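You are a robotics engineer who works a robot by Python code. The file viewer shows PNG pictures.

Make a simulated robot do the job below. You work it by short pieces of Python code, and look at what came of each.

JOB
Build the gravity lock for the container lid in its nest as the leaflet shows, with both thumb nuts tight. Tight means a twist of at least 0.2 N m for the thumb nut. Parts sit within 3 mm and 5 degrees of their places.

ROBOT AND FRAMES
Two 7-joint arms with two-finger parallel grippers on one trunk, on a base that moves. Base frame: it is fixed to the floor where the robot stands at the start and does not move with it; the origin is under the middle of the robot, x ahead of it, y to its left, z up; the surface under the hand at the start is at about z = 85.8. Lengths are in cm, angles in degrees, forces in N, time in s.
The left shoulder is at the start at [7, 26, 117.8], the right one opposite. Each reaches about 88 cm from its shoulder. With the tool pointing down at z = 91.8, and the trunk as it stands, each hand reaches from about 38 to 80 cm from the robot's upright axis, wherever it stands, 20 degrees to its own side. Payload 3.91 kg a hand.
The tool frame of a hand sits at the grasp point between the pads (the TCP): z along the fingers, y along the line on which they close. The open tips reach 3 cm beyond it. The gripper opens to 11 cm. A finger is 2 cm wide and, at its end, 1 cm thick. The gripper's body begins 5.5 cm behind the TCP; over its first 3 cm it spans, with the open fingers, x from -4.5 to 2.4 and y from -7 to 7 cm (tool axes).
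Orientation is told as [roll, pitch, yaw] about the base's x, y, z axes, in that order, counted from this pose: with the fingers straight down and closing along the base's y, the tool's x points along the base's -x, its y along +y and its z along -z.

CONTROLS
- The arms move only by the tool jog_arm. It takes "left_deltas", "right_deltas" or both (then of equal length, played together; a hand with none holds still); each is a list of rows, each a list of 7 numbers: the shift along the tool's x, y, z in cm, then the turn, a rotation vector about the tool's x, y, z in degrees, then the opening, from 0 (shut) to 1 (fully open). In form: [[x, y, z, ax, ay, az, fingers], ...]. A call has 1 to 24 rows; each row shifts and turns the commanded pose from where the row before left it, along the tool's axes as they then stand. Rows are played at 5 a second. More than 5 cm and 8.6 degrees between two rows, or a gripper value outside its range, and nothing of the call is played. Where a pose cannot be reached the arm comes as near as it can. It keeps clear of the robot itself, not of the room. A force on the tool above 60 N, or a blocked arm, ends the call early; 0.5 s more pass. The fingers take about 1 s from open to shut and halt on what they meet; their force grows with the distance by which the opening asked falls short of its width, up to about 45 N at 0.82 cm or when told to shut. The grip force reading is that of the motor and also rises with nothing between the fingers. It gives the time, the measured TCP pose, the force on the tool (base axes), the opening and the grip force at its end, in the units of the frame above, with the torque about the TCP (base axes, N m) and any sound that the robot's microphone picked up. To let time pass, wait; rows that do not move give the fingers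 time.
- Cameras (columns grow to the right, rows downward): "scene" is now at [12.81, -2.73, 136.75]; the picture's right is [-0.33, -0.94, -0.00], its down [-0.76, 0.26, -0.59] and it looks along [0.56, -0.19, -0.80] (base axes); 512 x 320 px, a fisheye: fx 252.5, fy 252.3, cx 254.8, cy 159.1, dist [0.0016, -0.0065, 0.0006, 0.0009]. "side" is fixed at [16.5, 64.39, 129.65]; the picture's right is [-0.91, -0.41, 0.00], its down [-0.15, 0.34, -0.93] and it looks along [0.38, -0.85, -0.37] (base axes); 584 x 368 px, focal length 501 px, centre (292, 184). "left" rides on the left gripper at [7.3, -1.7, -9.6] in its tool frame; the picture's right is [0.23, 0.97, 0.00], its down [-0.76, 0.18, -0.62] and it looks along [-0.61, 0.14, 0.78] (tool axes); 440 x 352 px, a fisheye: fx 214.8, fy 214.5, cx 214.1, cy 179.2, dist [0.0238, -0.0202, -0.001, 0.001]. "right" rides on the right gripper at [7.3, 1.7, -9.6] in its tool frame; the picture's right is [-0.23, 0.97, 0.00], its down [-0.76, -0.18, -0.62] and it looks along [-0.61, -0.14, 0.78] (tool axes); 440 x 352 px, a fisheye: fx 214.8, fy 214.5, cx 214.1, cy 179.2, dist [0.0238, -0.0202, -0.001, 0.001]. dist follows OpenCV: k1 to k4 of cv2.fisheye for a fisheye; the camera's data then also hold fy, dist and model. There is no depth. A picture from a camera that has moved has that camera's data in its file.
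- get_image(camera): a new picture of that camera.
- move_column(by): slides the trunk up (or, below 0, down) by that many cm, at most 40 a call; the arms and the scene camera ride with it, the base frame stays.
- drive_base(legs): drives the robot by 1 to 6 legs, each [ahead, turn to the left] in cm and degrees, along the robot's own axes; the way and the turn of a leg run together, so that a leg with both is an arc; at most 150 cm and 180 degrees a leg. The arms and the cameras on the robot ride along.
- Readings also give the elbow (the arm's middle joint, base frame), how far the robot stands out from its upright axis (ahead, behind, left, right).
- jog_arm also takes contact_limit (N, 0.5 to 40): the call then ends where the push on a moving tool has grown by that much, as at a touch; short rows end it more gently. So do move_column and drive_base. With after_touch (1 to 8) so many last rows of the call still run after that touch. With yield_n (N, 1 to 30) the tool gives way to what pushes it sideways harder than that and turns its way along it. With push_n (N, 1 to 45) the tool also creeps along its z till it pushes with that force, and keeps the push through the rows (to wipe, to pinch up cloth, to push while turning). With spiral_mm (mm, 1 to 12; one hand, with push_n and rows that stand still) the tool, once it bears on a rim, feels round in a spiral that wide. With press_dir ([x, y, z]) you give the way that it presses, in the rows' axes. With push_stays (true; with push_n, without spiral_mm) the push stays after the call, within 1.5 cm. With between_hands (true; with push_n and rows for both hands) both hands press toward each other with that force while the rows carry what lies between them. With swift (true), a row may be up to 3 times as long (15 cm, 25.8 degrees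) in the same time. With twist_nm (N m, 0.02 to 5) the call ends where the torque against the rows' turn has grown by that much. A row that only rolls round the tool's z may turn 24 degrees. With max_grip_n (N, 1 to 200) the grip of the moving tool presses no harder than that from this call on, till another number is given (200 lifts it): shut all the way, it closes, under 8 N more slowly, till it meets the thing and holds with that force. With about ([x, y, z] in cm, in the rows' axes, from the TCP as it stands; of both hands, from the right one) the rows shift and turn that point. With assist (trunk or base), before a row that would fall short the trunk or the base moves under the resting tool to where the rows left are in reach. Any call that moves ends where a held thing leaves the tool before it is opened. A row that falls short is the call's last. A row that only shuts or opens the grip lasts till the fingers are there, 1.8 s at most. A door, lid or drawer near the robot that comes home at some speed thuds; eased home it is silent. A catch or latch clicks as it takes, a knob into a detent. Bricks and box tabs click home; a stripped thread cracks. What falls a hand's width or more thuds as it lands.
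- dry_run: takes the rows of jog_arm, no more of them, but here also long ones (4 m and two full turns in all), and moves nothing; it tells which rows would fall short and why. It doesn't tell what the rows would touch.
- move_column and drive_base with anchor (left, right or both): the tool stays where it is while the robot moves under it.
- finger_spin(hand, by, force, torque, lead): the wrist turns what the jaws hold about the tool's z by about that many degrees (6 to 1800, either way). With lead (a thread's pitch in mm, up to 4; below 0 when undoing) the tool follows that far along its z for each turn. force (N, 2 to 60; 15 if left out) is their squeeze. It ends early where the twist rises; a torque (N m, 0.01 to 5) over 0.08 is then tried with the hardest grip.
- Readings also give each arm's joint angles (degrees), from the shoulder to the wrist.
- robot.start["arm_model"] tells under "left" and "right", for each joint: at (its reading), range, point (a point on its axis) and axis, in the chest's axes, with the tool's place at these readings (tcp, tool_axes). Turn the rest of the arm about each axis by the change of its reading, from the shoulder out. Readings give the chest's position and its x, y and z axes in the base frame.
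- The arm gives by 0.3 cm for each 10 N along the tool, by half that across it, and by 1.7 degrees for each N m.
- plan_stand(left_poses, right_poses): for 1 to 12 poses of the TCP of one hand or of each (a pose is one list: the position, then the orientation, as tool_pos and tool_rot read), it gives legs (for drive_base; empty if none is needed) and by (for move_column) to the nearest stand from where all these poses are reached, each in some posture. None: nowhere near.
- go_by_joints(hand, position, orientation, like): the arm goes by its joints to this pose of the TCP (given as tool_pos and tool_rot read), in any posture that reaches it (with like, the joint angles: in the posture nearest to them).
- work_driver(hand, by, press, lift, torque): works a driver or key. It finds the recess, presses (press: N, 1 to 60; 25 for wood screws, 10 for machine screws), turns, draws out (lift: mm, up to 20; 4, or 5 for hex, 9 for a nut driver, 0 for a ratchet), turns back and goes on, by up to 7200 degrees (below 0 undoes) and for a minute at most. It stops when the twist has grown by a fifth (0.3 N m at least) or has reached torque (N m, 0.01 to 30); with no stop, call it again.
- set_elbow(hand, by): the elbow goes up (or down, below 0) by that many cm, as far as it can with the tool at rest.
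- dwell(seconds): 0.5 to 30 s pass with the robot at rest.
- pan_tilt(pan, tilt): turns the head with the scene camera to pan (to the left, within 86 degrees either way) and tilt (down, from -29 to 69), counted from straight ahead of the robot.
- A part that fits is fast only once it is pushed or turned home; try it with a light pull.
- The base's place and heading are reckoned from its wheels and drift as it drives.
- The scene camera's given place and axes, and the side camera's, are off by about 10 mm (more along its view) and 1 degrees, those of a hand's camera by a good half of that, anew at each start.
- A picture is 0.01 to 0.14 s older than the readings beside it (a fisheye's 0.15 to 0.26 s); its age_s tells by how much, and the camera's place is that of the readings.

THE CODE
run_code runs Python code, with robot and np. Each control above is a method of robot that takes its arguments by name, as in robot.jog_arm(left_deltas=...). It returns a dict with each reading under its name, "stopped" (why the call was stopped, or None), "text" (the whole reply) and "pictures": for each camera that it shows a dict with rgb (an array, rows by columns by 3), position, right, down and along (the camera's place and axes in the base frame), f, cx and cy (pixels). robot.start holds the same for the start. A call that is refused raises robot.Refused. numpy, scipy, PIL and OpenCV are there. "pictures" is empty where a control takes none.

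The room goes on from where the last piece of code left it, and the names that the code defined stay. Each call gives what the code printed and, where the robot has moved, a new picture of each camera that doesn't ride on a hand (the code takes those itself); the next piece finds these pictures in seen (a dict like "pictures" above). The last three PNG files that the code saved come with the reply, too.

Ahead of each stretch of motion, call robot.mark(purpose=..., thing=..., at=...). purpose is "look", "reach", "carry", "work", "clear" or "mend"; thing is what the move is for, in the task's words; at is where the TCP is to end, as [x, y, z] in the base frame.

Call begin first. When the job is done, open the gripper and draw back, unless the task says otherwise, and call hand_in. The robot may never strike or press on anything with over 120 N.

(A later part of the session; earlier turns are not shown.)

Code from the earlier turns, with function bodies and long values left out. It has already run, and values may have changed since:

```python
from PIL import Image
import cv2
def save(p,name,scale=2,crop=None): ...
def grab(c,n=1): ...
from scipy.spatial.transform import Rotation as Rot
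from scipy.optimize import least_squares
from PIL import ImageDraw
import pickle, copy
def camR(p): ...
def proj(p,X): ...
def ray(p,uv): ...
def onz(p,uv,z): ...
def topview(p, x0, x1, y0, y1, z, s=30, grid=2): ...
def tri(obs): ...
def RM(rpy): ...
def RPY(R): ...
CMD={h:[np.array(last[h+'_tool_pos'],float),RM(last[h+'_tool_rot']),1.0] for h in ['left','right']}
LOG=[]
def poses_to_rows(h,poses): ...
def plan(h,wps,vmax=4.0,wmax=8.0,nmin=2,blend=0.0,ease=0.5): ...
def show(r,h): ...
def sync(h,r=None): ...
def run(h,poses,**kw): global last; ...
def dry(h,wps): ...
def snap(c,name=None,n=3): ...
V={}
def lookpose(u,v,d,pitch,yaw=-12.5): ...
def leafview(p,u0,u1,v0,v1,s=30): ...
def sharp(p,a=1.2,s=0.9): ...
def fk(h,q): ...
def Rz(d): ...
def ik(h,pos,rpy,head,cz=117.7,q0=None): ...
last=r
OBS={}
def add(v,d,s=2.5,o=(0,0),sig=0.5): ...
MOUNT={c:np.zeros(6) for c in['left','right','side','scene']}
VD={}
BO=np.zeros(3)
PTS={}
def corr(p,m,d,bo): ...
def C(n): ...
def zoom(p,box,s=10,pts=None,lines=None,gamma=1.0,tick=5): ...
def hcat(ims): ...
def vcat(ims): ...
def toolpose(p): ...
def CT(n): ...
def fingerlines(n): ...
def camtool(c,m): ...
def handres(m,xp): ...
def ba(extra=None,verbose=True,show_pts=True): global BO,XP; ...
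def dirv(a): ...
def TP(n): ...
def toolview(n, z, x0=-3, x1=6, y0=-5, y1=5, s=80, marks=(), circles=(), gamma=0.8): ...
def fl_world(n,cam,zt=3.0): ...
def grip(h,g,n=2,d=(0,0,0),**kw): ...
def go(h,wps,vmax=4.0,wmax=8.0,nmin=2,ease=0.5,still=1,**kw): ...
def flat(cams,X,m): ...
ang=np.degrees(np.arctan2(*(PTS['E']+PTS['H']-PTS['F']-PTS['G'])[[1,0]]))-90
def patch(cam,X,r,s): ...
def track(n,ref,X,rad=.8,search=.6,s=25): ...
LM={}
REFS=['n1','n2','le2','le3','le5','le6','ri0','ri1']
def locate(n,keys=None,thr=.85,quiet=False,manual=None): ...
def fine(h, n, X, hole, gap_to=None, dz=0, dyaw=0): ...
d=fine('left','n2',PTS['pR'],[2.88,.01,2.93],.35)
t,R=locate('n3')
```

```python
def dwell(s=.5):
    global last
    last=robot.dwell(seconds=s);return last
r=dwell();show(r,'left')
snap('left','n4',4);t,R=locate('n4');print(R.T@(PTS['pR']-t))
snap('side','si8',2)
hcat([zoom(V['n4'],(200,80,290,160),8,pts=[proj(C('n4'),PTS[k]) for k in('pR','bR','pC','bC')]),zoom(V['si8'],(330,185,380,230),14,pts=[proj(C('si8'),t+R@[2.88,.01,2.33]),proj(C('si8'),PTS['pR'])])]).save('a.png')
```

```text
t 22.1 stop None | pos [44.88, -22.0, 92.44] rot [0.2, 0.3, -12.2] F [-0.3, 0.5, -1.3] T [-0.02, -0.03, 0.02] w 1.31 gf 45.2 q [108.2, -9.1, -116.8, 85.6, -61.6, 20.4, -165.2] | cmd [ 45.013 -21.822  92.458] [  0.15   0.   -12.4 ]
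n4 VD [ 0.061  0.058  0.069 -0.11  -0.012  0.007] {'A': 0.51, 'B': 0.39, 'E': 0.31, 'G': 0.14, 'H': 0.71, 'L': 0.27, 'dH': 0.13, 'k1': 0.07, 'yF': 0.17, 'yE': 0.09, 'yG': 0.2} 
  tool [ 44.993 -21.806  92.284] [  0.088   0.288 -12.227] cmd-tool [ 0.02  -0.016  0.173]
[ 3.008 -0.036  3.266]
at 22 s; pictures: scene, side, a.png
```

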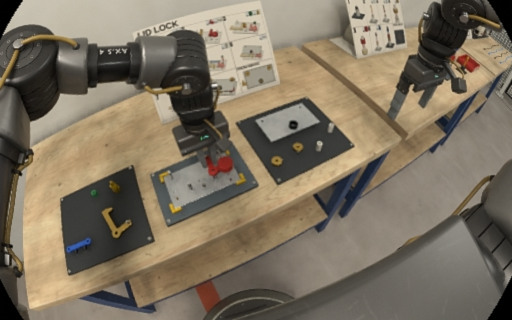

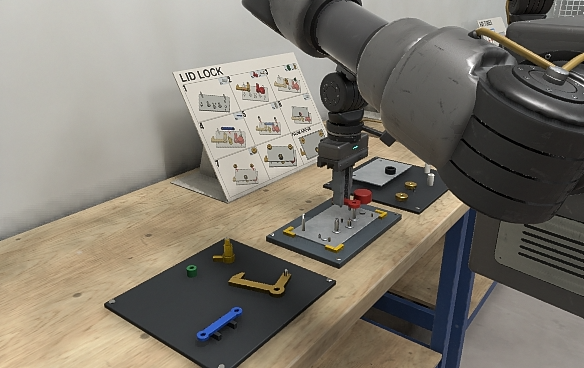

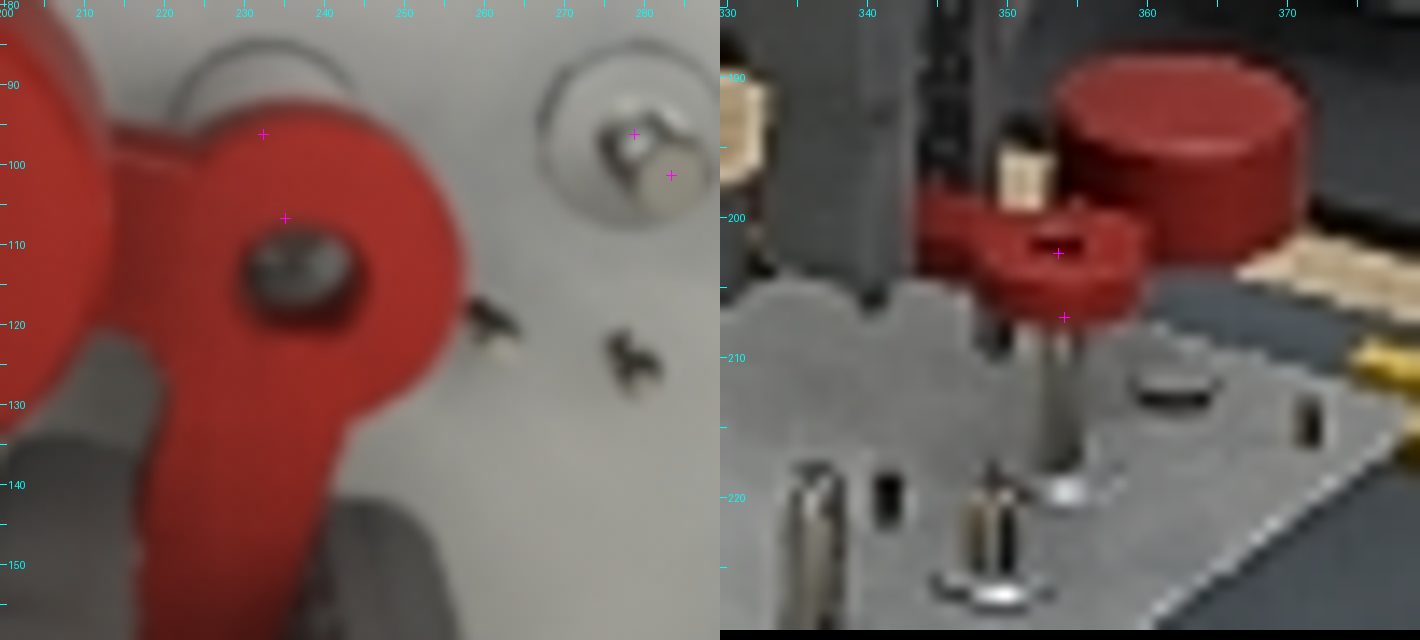

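```python
def down(h,dxy,steps,**kw):
    p,R,g=CMD[h];p=p+R@np.array([dxy[0],dxy[1],0]);poses=[]
    for s in steps:
        p=p+np.array([0,0,-s]);poses.append((p,R,g))
    return run(h,poses,**kw)
r=down('left',(.09,-.04),[.08,.14,.15,.15,.2,.3,.4,.4,.35,.25,.13,.07,0,0],contact_limit=4)
snap('left','n5',4);t,R=locate('n5');print(R.T@(PTS['bR']-t))
snap('side','si9',2)
hcat([zoom(V['n5'],(130,55,300,195),5),zoom(V['si9'],(325,185,385,240),10)]).save('a.png')
```

```text
t 25.1 stop None | pos [44.82, -21.95, 89.86] rot [0.0, 0.4, -12.4] F [-0.9, -0.3, 0.4] T [-0.01, 0.07, -0.02] w 1.31 gf 44.7 q [105.4, -9.6, -118.4, 84.7, -60.3, 18.3, -165.5] | cmd [ 44.916 -21.842  89.837] [  0.15   0.   -12.4 ]
n5 VD [ 0.067  0.033 -0.076 -0.082 -0.038  0.016] {'E': 0.2, 'G': 0.09, 'dH': 0.18, 'yF': 0.14, 'yE': 0.02, 'yG': 0.42} 
  tool [ 44.942 -21.802  89.803] [  0.035   0.322 -12.252] cmd-tool [-0.025 -0.04   0.034]
[ 2.966 -0.031  3.084]
at 25 s; pictures: scene, side, a.png
```

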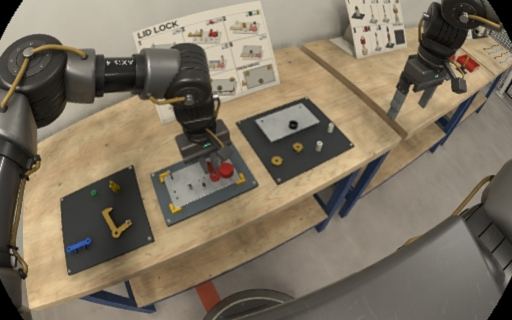

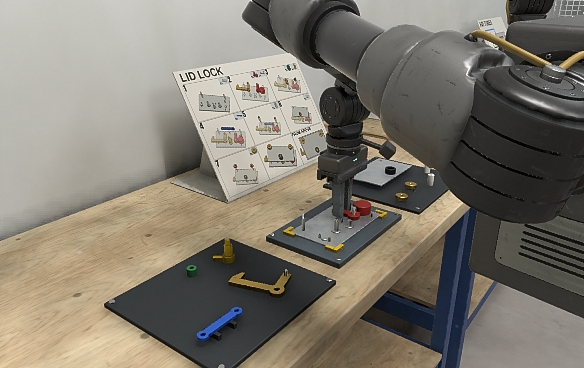

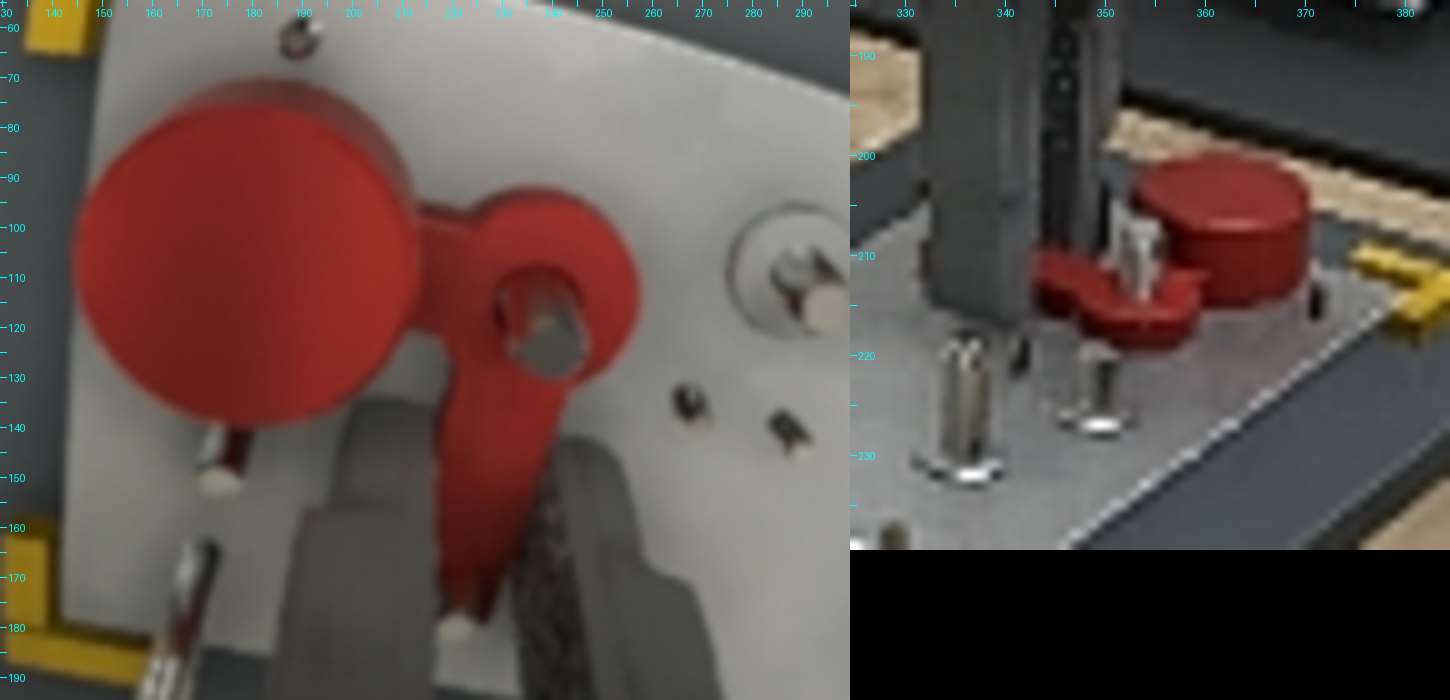

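```python
p,R,g=CMD['left']
r=run('left',[(p+[0,0,-.08],R,0),(p+[0,0,-.13],R,0),(p+[0,0,-.13],R,.195),(p+[0,0,-.13],R,.195)])
robot.mark(purpose='clear',thing='weight lever',at=[45,-21.8,95])
r=go('left',[(CMD['left'][0]+[0,0,5],None,.195)],vmax=2,nmin=3,still=2)
p=snap('left','n6',4);t,R=locate('n6');save(p,'a.png',2.5)
def nestview(n,z,x0=-3.5,x1=8.5,y0=-9,y1=13,s=60,circles=(),lines=(),gamma=.85):
    c=C(n);xs=x1-(np.arange(int((x1-x0)*s))+.5)/s; ys=y1-(np.arange(int((y1-y0)*s))+.5)/s
    X=np.stack(np.broadcast_arrays(xs[:,None],ys[None,:],z),-1)@Rz(ang).T+N0;uv=proj(c,X).astype(np.float32)
    im=cv2.remap(np.clip(c['rgb'],0,255).astype(np.float32),uv[...,0],uv[...,1],cv2.INTER_CUBIC)
    im=Image.fromarray((255*(np.clip(im,0,255)/255)**gamma).astype(np.uint8));d=ImageDraw.Draw(im)
    T=lambda x,y:((y1-y)*s,(x1-x)*s)
    for x in range(int(np.ceil(x0)),int(np.floor(x1))+1):
        d.text((2,T(x,0)[1]-5),str(x),fill=(0,255,255))
        for y in range(int(np.ceil(y0)),int(np.floor(y1))+1):
            u,v=T(x,y);d.line([u-2,v,u+2,v],fill=(0,255,255));d.line([u,v-2,u,v+2],fill=(0,255,255))
    for y in range(int(np.ceil(y0)),int(np.floor(y1))+1):d.text((T(0,y)[0]-4,2),str(y),fill=(0,255,255))
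    for x,y,rr in circles:
        u,v=T(x,y);d.ellipse([u-rr*s,v-rr*s,u+rr*s,v+rr*s],outline=(255,0,255))
    for L in lines:d.line([T(*q) for q in L],fill=(0,255,0))
    return im
N0=(PTS['bR']+PTS['bH'])/2-Rz(ang)@[.9,0,0];print(N0,PTS['bC'])
def NW(x,y,z=0): return N0+Rz(ang)@np.array([x,y,z],float)
def WN(X): return Rz(-ang)@(np.array(X)-N0)
nestview('n6',.6,circles=[(.9,-3.2,1.25),(4.9,-3.2,.25)],lines=[[(.9,-2.5),(5.6,-2.5),(5.6,-3.9),(.9,-3.9)]]).save('b.png')
topview(C('le2'),42,55,0,11,PTS['hk'][2],60,1).save('c.png')
```

```text
t 26.2 stop None | pos [44.89, -21.95, 89.74] rot [0.2, 0.3, -12.3] F [0.8, -0.4, -0.6] T [-0.01, 0.04, 0.02] w 2.15 gf 0.0 q [105.3, -9.6, -118.5, 84.8, -60.2, 17.9, -165.4] | cmd [ 44.916 -21.842  89.707] [  0.15   0.   -12.4 ]
t 27.3 stop None | pos [44.84, -21.94, 94.8] rot [0.2, 0.3, -12.3] F [0.6, -0.9, 0.0] T [0.0, 0.03, -0.05] w 2.15 gf 0.0 q [110.6, -8.7, -115.5, 86.2, -62.6, 22.4, -165.0] | cmd [ 44.916 -21.842  94.707] [  0.15   0.   -12.4 ]
n6 VD [ 0.114 -0.006 -0.099 -0.22  -0.053  0.052] {'A': 0.3, 'B': 0.14, 'E': 0.13, 'F': 0.07, 'G': 0.02, 'H': 0.27, 'L': 0.27, 'dH': 0.24, 'k1': 1.09, 'yF': 0.16, 'yE': 0.14, 'yG': 0.06} 
  tool [ 44.949 -21.745  94.574] [ -0.12    0.164 -12.205] cmd-tool [-0.033 -0.096  0.133]
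[ 41.823 -17.879  86.727] [ 41.828 -17.861  86.72 ]
at 27 s; pictures: scene, side, a.png, b.png, c.png
```

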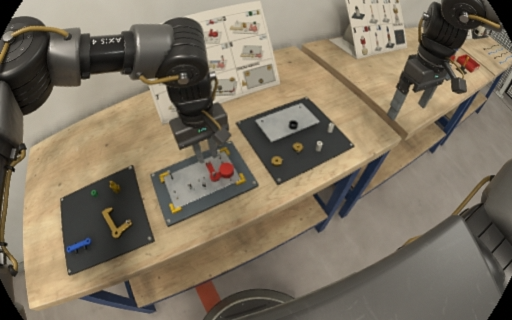

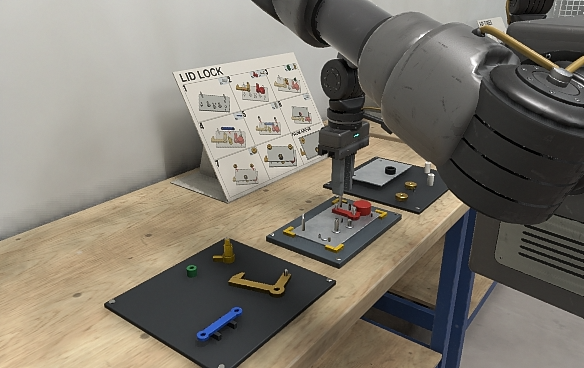

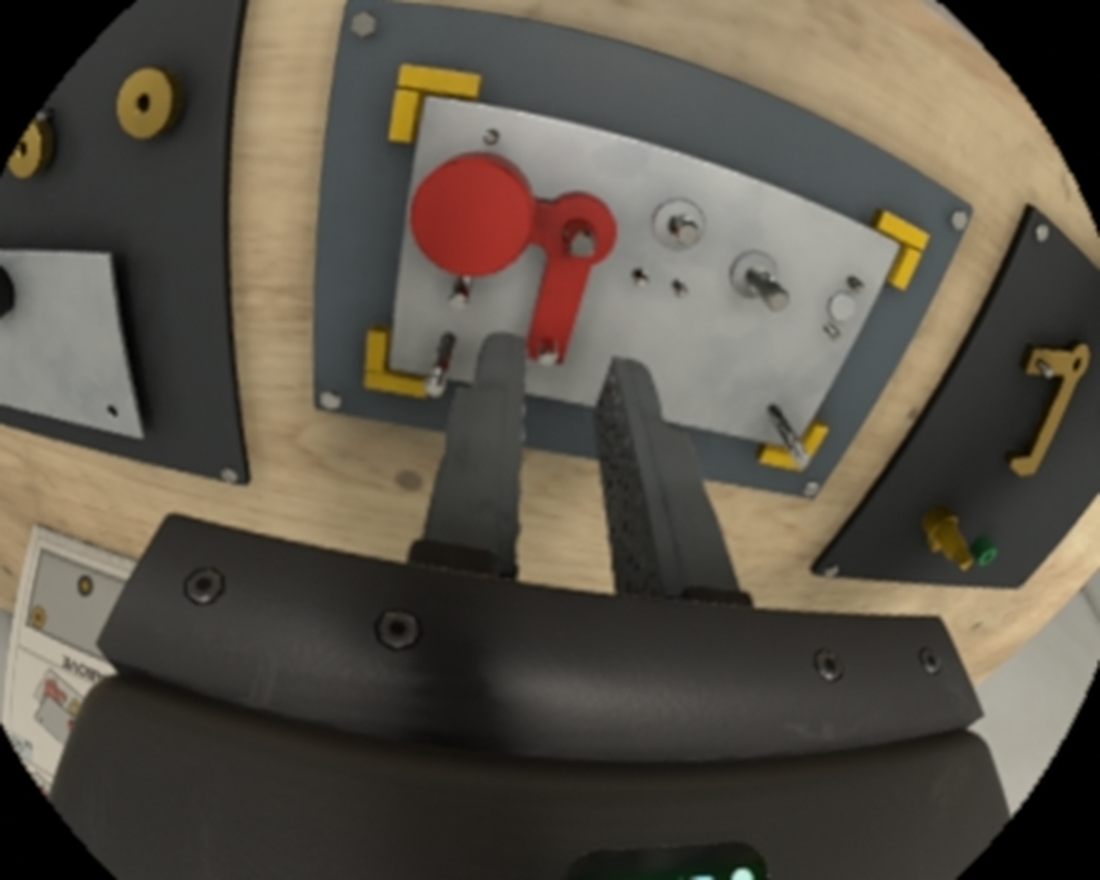

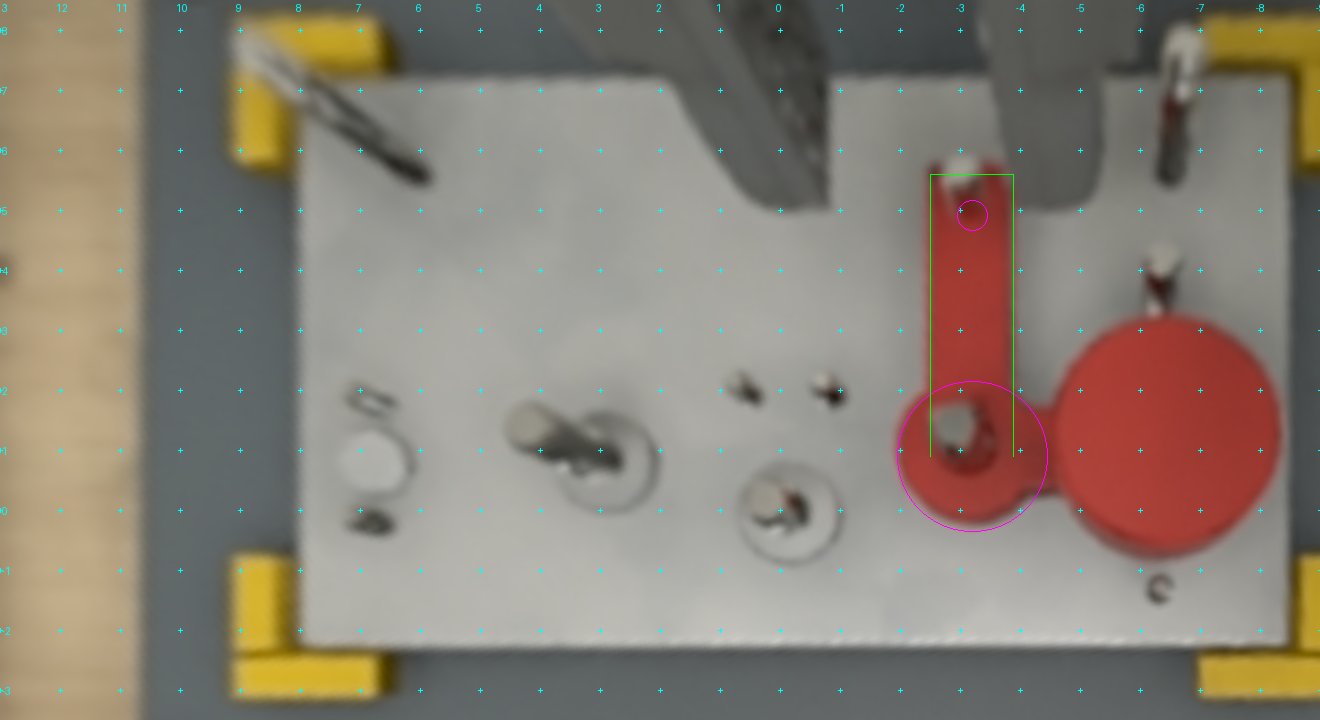

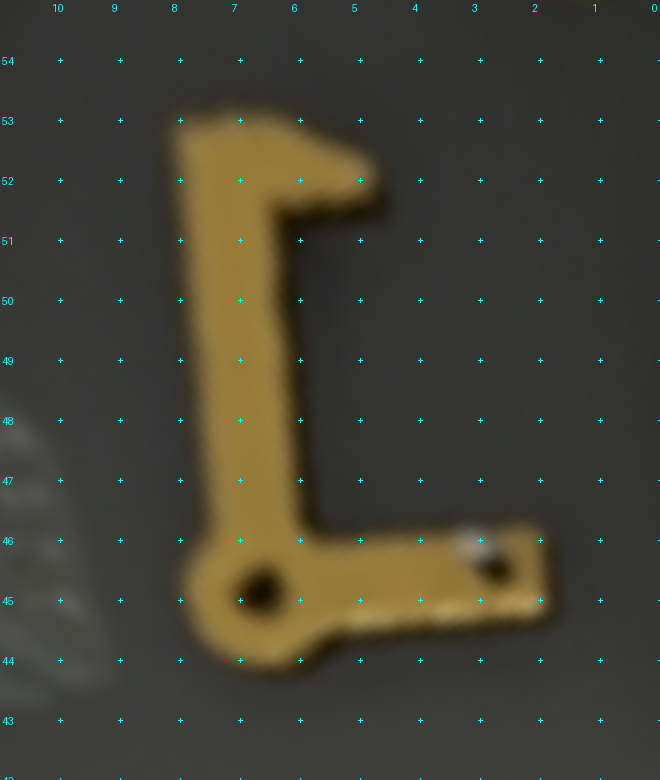

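```python
REFS+=['n6']
g=PTS['hk']+2.35*dirv(5.2);g[2]=91.6
robot.mark(purpose='reach',thing='hook',at=[float(g[0]),float(g[1]),88.85])
r=go('left',[(g+[-.3,-3,3.2],[0,0,3.5],.22),(g+[.08,0,0],[0,0,5.2],.23)],still=2)
p=snap('left','h1',4);t,R=locate('h1');save(p,'a.png',2)
toolview('h1',t[2]-PTS['hk'][2],x0=-4,x1=5).save('b.png')
```

```text
t 29.6 stop None | pos [47.09, 6.67, 91.48] rot [-0.2, -0.1, 5.3] F [-0.3, -0.9, 0.6] T [0.0, 0.0, 0.0] w 2.43 gf 0.1 q [111.9, 32.8, -122.8, 129.7, -62.7, 1.6, -151.4] | cmd [47.483  6.829 91.6  ] [0.  0.  5.2]
h1 VD [ 0.091 -0.005  0.015  0.002 -0.01  -0.013] {'D': 0.04} 
  tool [47.221  6.694 91.42 ] [-0.163 -0.077  5.06 ] cmd-tool [0.261 0.134 0.18 ]
at 30 s; pictures: scene, side, a.png, b.png
```

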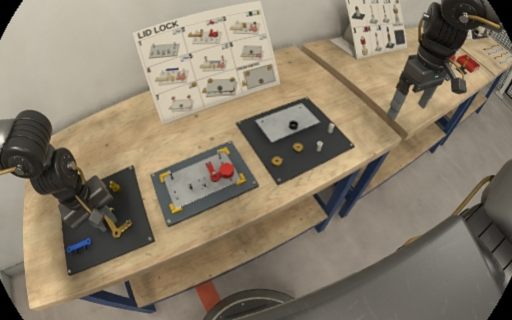

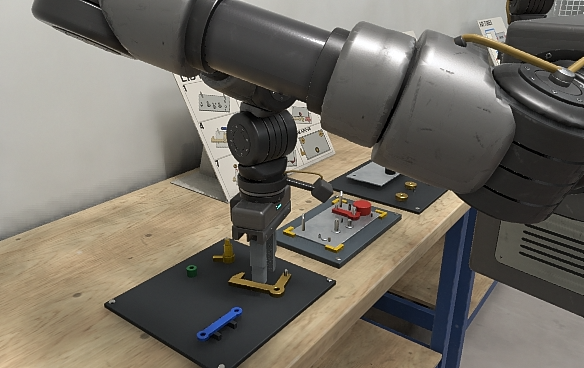

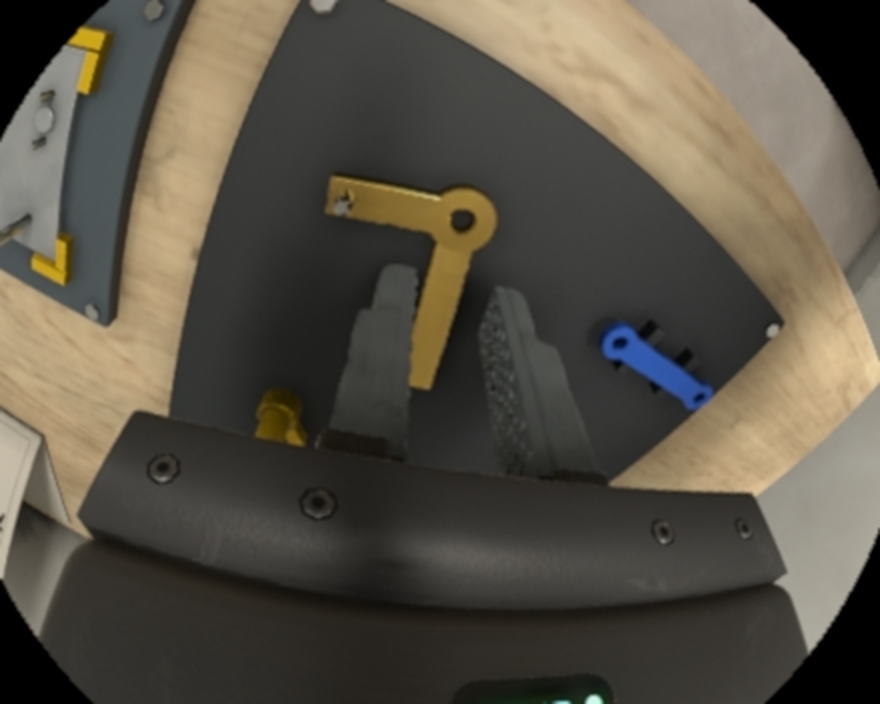

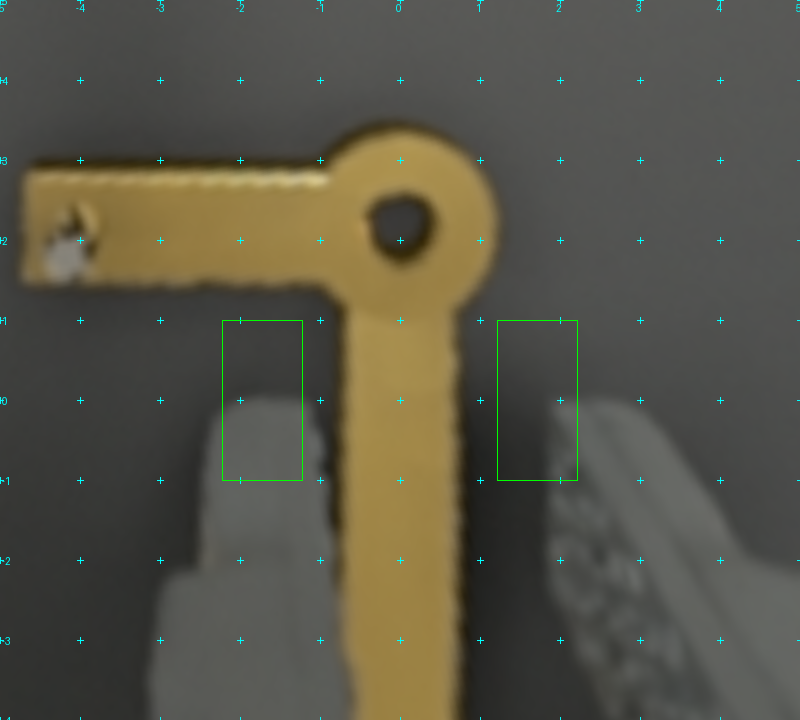

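```python
r=down('left',(-.15,0),[.4,.5,.5,.5,.45,.25,.1,0,0],contact_limit=4)
snap('left','h2',2);t,R=TP('h2');print(t)
o,q=track('h2','h1',PTS['hk'],1.0);X=onz(C('h2'),o,PTS['hk'][2]) if o is not None else None;print(q,X,PTS['hk'])
if q>.8 and not r['stopped']:
    r=grip('left',0,3)
    snap('left','h3',3);print(TP('h3')[0])
    robot.mark(purpose='carry',thing='hook',at=[*map(float,NW(.9,5.55)[:2]),89.7])
    if 1.1<r['left_grip_width']<1.5:
        p0=CMD['left'][0];g=NW(.9,3.2+2.33,7.6)
        r=go('left',[(p0+[0,-.3,3],[0,0,8],0),(p0+[-1,-7,6.6],[0,0,38],0),(g+[.1,0,0],[0,0,ang+90],0)],still=3)
        p=snap('left','h4',4);t,R=locate('h4');save(p,'a.png',2.5);print(R.T@(PTS['pH']-t))
        hcat([toolview(n,2.35,y0=-3,y1=2.5,x0=-1,x1=5,s=110) for n in('h3','h4')]).save('b.png')
```

```text
t 31.5 stop None | pos [47.44, 6.76, 88.91] rot [-0.1, 0.0, 5.2] F [-0.1, -0.4, -1.0] T [-0.01, 0.0, 0.0] w 2.43 gf 0.1 q [108.2, 32.7, -123.8, 127.8, -62.0, -1.8, -153.2] | cmd [47.632  6.842 88.9  ] [0.  0.  5.2]
[47.56   6.941 88.95 ]
0.9605323 [45.141  6.785 86.432] [45.063  6.616 86.432]
t 32.7 stop None | pos [47.45, 6.74, 88.9] rot [-0.1, 0.0, 5.1] F [-0.5, 0.4, 0.8] T [0.0, -0.02, -0.01] w 1.3 gf 44.7 q [108.2, 32.7, -123.8, 127.7, -62.0, -1.7, -153.3] | cmd [47.632  6.842 88.9  ] [0.  0.  5.2]
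[47.567  6.922 88.938]
t 35.8 stop None | pos [43.7, -12.93, 94.26] rot [0.0, 0.1, 77.9] F [-0.8, 0.3, -1.0] T [0.01, -0.01, 0.01] w 1.3 gf 45.1 q [109.5, 4.7, -111.0, 107.9, -65.9, 12.5, -68.2] | cmd [ 43.971 -12.663  94.327] [ 0.     0.    77.807]
h4 VD [-0.065 -0.169  0.024 -0.003 -0.014 -0.013] {'B': 0.3, 'H': 0.25} 
  tool [ 43.572 -12.872  94.286] [-0.2    0.014 77.959] cmd-tool [0.398 0.209 0.041]
[ 2.06  -0.235  5.245]
at 36 s; pictures: scene, side, a.png, b.png
```

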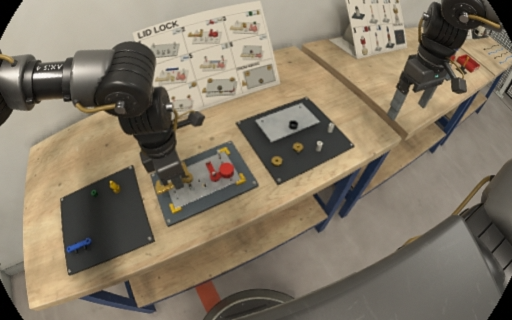

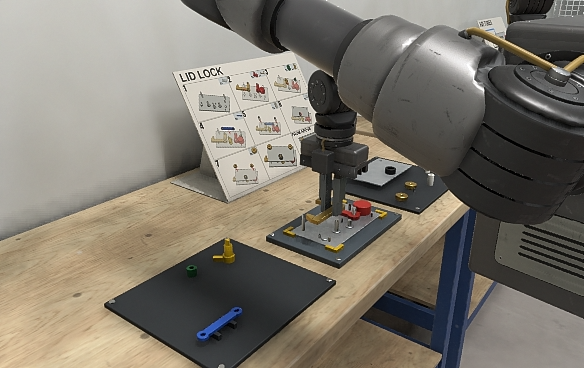

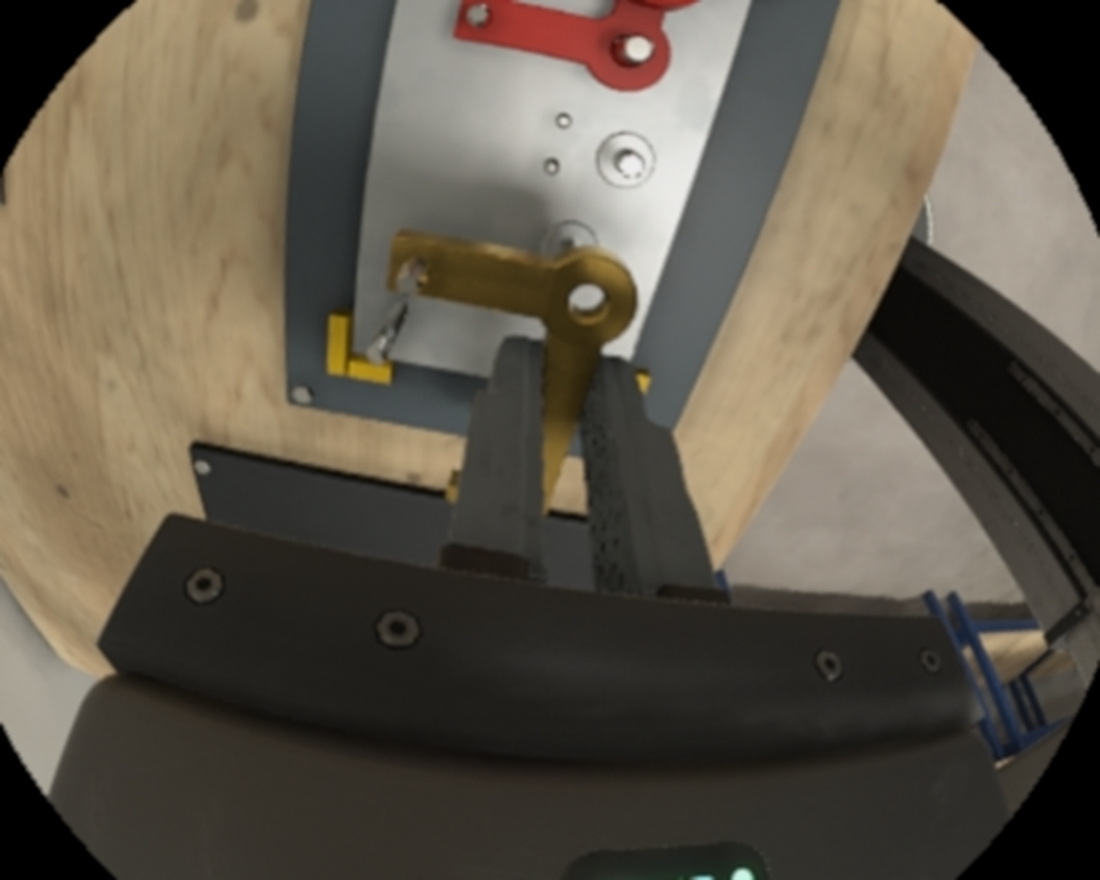

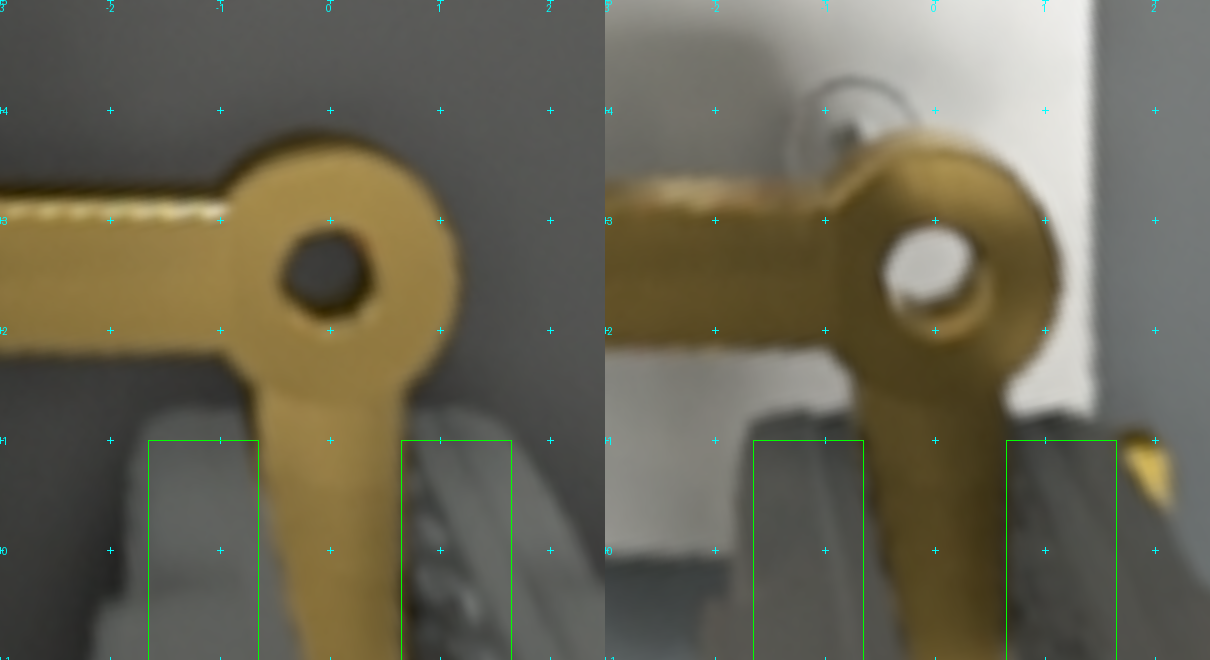

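```python
def px(u,v,s=2.5,o=(0,0)): return np.array([u,v])/s+np.array(o)-.5
def circ(X,r,n=40): 
    a_=np.linspace(0,2*np.pi,n);return np.array(X)+r*np.stack([np.cos(a_),np.sin(a_),0*a_],-1)
t,R=locate('h4',manual=dict(bC=px(626,159),c2=px(551.5,166),pR=px(637,48),pC=px(630,164)));print(R.T@(PTS['pH']-t))
c=C('h4');zoom(V['h4'],(195,0,290,125),8,lines=[proj(c,circ(PTS[k],rr)) for k,rr in [('bC',.9),('bH',.9),('pR',.33),('pC',.33),('c2',.2)]]+[proj(c,circ(NW(.9,-3.2,.6),1.2))]).save('a.png')
```

```text
h4 VD [ 0.054 -0.008 -0.134 -0.004 -0.002 -0.037] {'B': 0.46, 'H': 0.71, 'bC': 0.56, 'c2': 1.06, 'pR': 0.88, 'pC': 0.25} 
  tool [ 43.693 -12.711  94.128] [-0.189  0.018 77.934] cmd-tool [0.278 0.047 0.199]
[ 2.243 -0.154  5.087]
at 36 s; pictures: a.png
```

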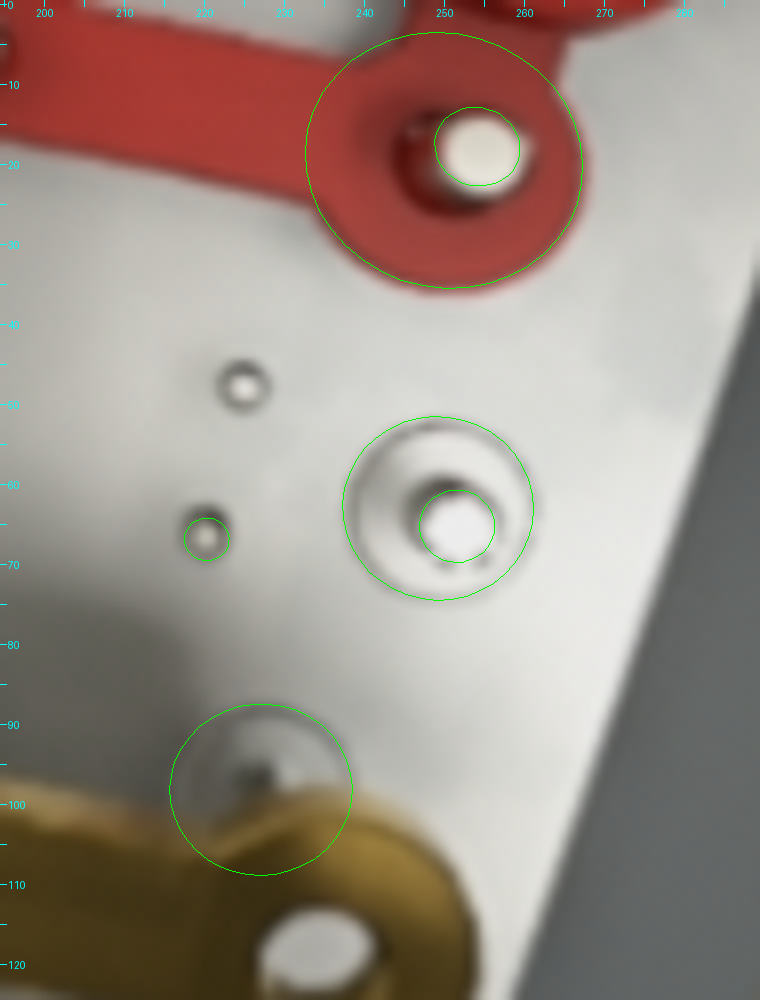

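```python
REFS+=['h4'];LM.update(bC=1.05)
OBS[('h4','bC')]=(np.array([249.7,63.3]),.35)
d=R@[2.21-2.39,-.12-.03,5.09-3.05-.3]
r=go('left',[(CMD['left'][0]+d,None,0)],vmax=1.0,nmin=2,still=3)
snap('left','h5',4);t,R=locate('h5');print(R.T@(PTS['pH']-t));snap('side','sx',2)
c=C('h5');hcat([zoom(V['h5'],(195,0,290,140),6,lines=[proj(c,circ(PTS[k],rr)) for k,rr in [('bC',.9),('bH',.9),('pR',.33),('pC',.33),('pH',.33),('c2',.2)]]),zoom(V['sx'],(312,195,362,240),14,pts=[proj(C('sx'),t+R@[2.39,.03,2.45]),proj(C('sx'),PTS['pH'])])]).save('a.png')
```

```text
t 36.9 stop None | pos [43.88, -12.67, 92.49] rot [0.0, 0.1, 77.9] F [-0.1, 1.3, -1.4] T [-0.01, -0.04, 0.0] w 1.3 gf 44.7 q [107.4, 4.6, -112.3, 107.3, -65.2, 10.4, -68.9] | cmd [ 44.16  -12.521  92.587] [ 0.     0.    77.807]
h5 VD [-0.003 -0.071 -0.025 -0.009  0.003  0.024] {'B': 0.05, 'H': 0.11, 'bC': 0.08} 
  tool [ 43.923 -12.595  92.264] [-0.193 -0.039 77.82 ] cmd-tool [0.237 0.075 0.323]
[2.408 0.037 3.22 ]
at 37 s; pictures: scene, side, a.png
```

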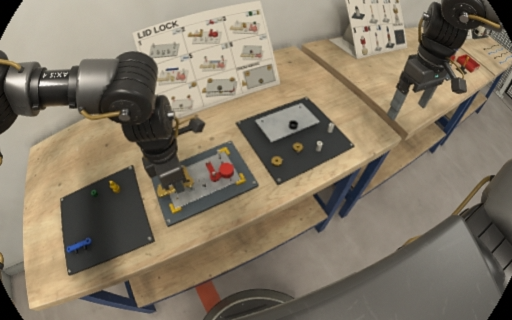

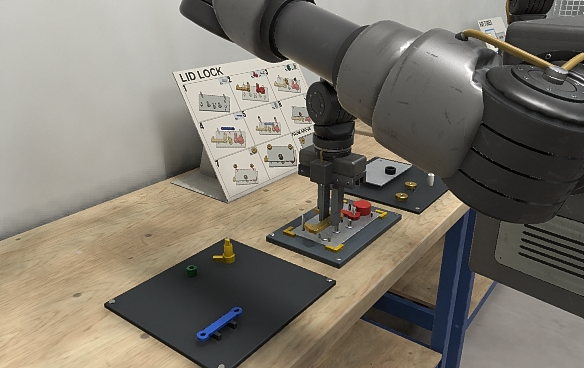

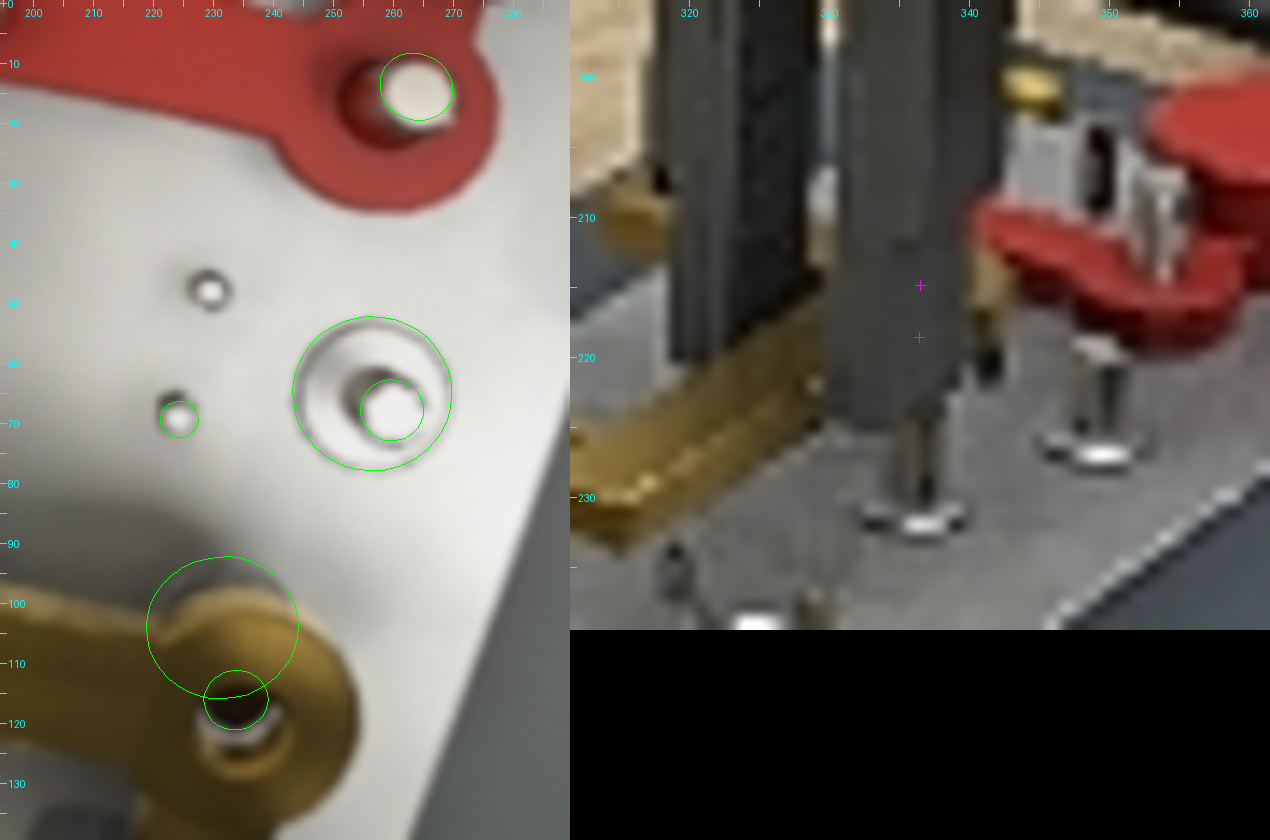

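```python
r=down('left',(0,0.0),[.12,.15,.15,.2,.35,.45,.45,.35,.25,.17,.1,0,0],contact_limit=4)
snap('left','h6',4);t,R=locate('h6');print(R.T@(PTS['bH']-t));snap('side','sx',2)
hcat([zoom(V['h6'],(140,45,300,185),5),zoom(V['sx'],(295,200,365,255),9)]).save('a.png')
```

```text
t 38.6 stop stopped in row 6 (left hand): the force on the tool changed by as much as was asked; the commanded pose now lies on the row's line, as far along as the tool got | pos [43.9, -12.59, 92.07] rot [0.0, 0.3, 77.7] F [-0.9, -0.6, 0.2] T [-0.01, 0.04, -0.02] w 1.3 gf 44.7 q [107.0, 5.0, -112.4, 107.5, -65.0, 10.0, -69.3] | cmd [ 43.9  -12.59  92.07] [ 0.   0.3 77.7]
h6 VD [-0.041 -0.041  0.053 -0.017  0.021 -0.086] {'B': 0.12, 'H': 0.18, 'bC': 0.16} 
  tool [ 43.964 -12.477  92.02 ] [ 0.111  0.296 77.664] cmd-tool [-0.064 -0.113  0.05 ]
[2.501 0.029 5.315]
at 39 s; pictures: scene, side, a.png
```

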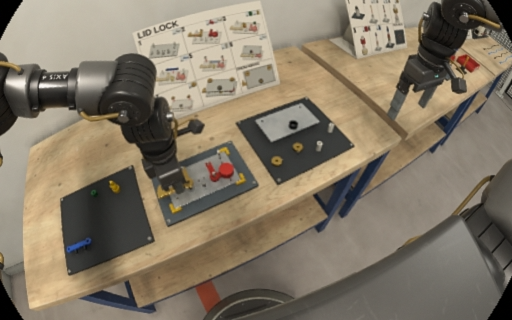

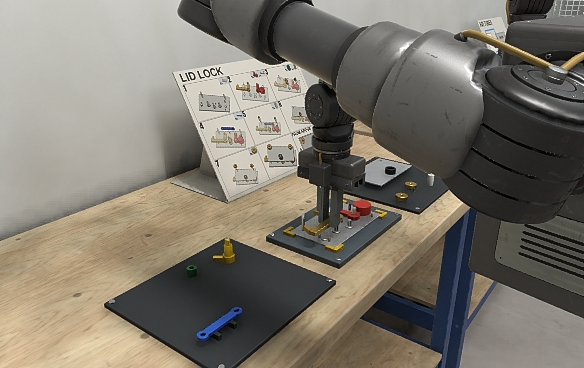

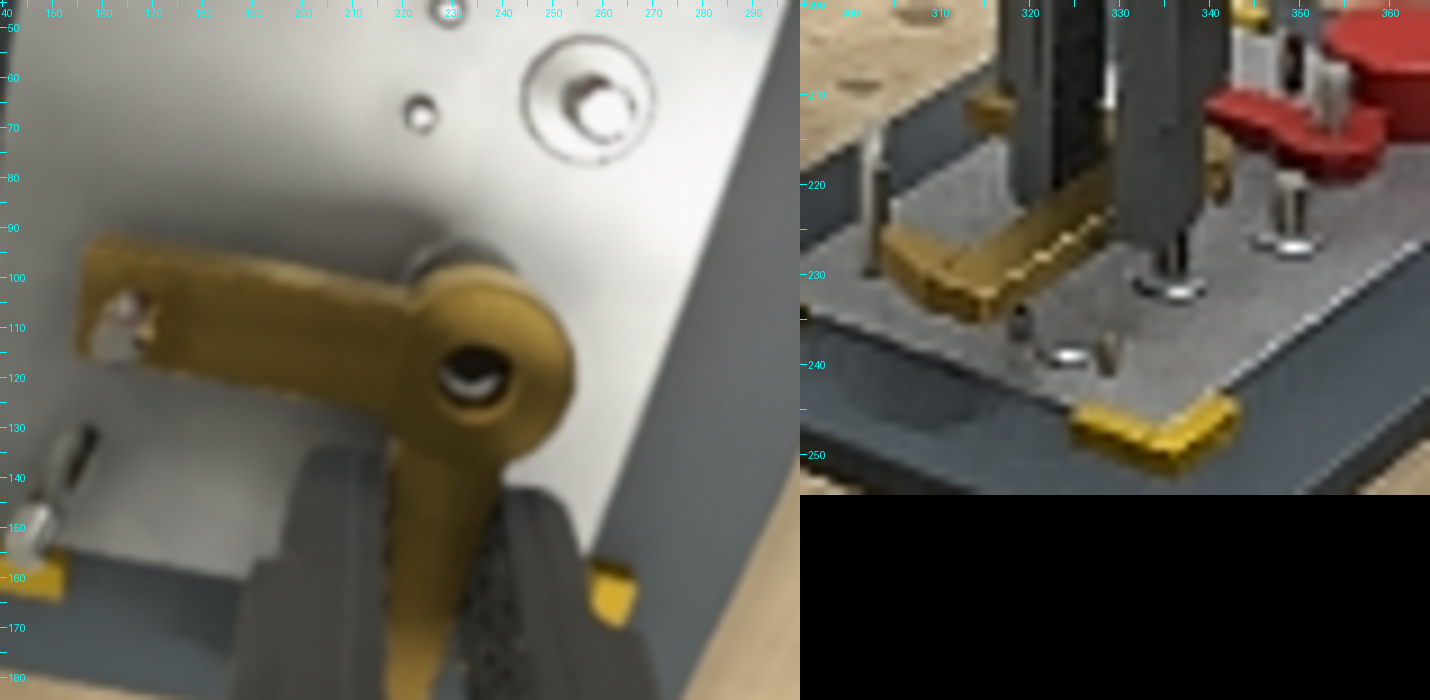

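```python
CMD['left'][0]=np.array([44.16,-12.521,92.12]);CMD['left'][1]=RM([0,0,77.807])
def run(h,poses,**kw):
    global last
    nch=int(np.ceil(len(poses)/24));sz=int(np.ceil(len(poses)/nch))
    for i in range(0,len(poses),sz):
        ch=poses[i:i+sz];off=CMD[h][0]-np.array(last[h+'_tool_pos']);st=CMD[h]
        r=robot.jog_arm(**{h+'_deltas':poses_to_rows(h,ch)},**kw);last=r
        CMD[h]=[np.array(ch[-1][0]),ch[-1][1],ch[-1][2]]
        if r['stopped']:
            if "row's line" in r['stopped']:
                m=np.array(r[h+'_tool_pos'])+off;Rm=RM(r[h+'_tool_rot']);best=None
                for A,B in zip([st]+ch[:-1],ch):
                    rv=Rot.from_matrix(A[1].T@B[1]).as_rotvec()
                    for s_ in np.linspace(0,1,21):
                        q=A[0]+s_*(B[0]-A[0]);Q=A[1]@Rot.from_rotvec(rv*s_).as_matrix();e=np.linalg.norm(q-m)+10*Rot.from_matrix(Q.T@Rm).magnitude()
                        if best is None or e<best[0]:best=(e,q,Q,B[2])
                CMD[h]=list(best[1:])
            else: sync(h,r)
        elif 'push_n' in kw:
            CMD[h][0]=np.array(r[h+'_tool_pos'])+off
        LOG.append((h,copy.deepcopy(CMD[h]),{k:v for k,v in r.items() if k!='pictures'}))
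        if r['stopped']:break
    show(r,h);return r
ims=[]
for n in('h4','h5','h6'):
    c=CT(n);ims.append(zoom(sharp(V[n],.6),(219,103,251,135),14,gamma=.7,lines=[proj(C(n),circ(PTS['pH'],.4))] if n!='h4' else [proj(c,circ([2.39,.03,3.0],.43)),proj(c,circ([2.39,.03,2.45],.5))]))
hcat(ims).save('a.png')
```

```text
at 39 s; pictures: a.png
```

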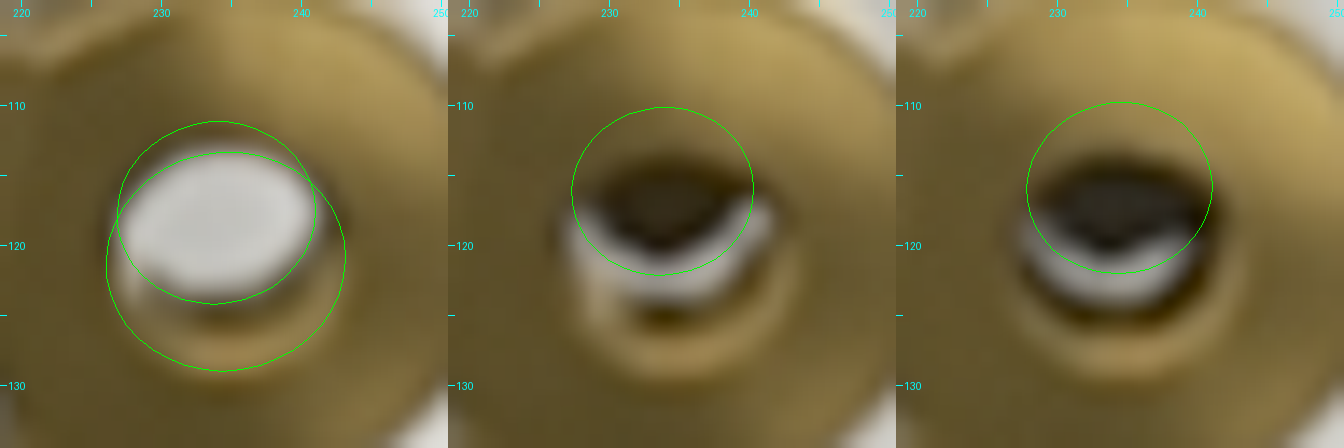

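```python
r=down('left',(.12,0.01),[-.06,.0,.1,.14,.2,.3,.45,.45,.35,.22,.12,0,0],contact_limit=4)
snap('left','h7',4);t,R=locate('h7');print(R.T@(PTS['bH']-t));snap('side','sx',2)
hcat([zoom(V['h7'],(140,45,300,185),5),zoom(V['sx'],(295,200,365,255),9)]).save('a.png')
```

```text
t 40.2 stop stopped in row 5 (left hand): the force on the tool changed by as much as was asked; the commanded pose now lies on the row's line, as far along as the tool got | pos [43.87, -12.69, 92.08] rot [0.0, 0.2, 77.7] F [0.0, 1.8, -0.6] T [0.01, 0.04, -0.01] w 1.3 gf 45.1 q [106.9, 4.8, -112.4, 107.2, -65.1, 10.1, -69.3] | cmd [ 44.125 -12.636  92.13 ] [ 0.     0.    77.807]
h7 VD [ 0.042 -0.098  0.021 -0.022  0.013 -0.04 ] {'B': 0.2, 'H': 0.16, 'bC': 0.05} 
  tool [ 43.941 -12.546  92.012] [ 0.12   0.183 77.648] cmd-tool [ 0.184 -0.09   0.118]
[2.44  0.02  5.302]
at 40 s; pictures: scene, side, a.png
```

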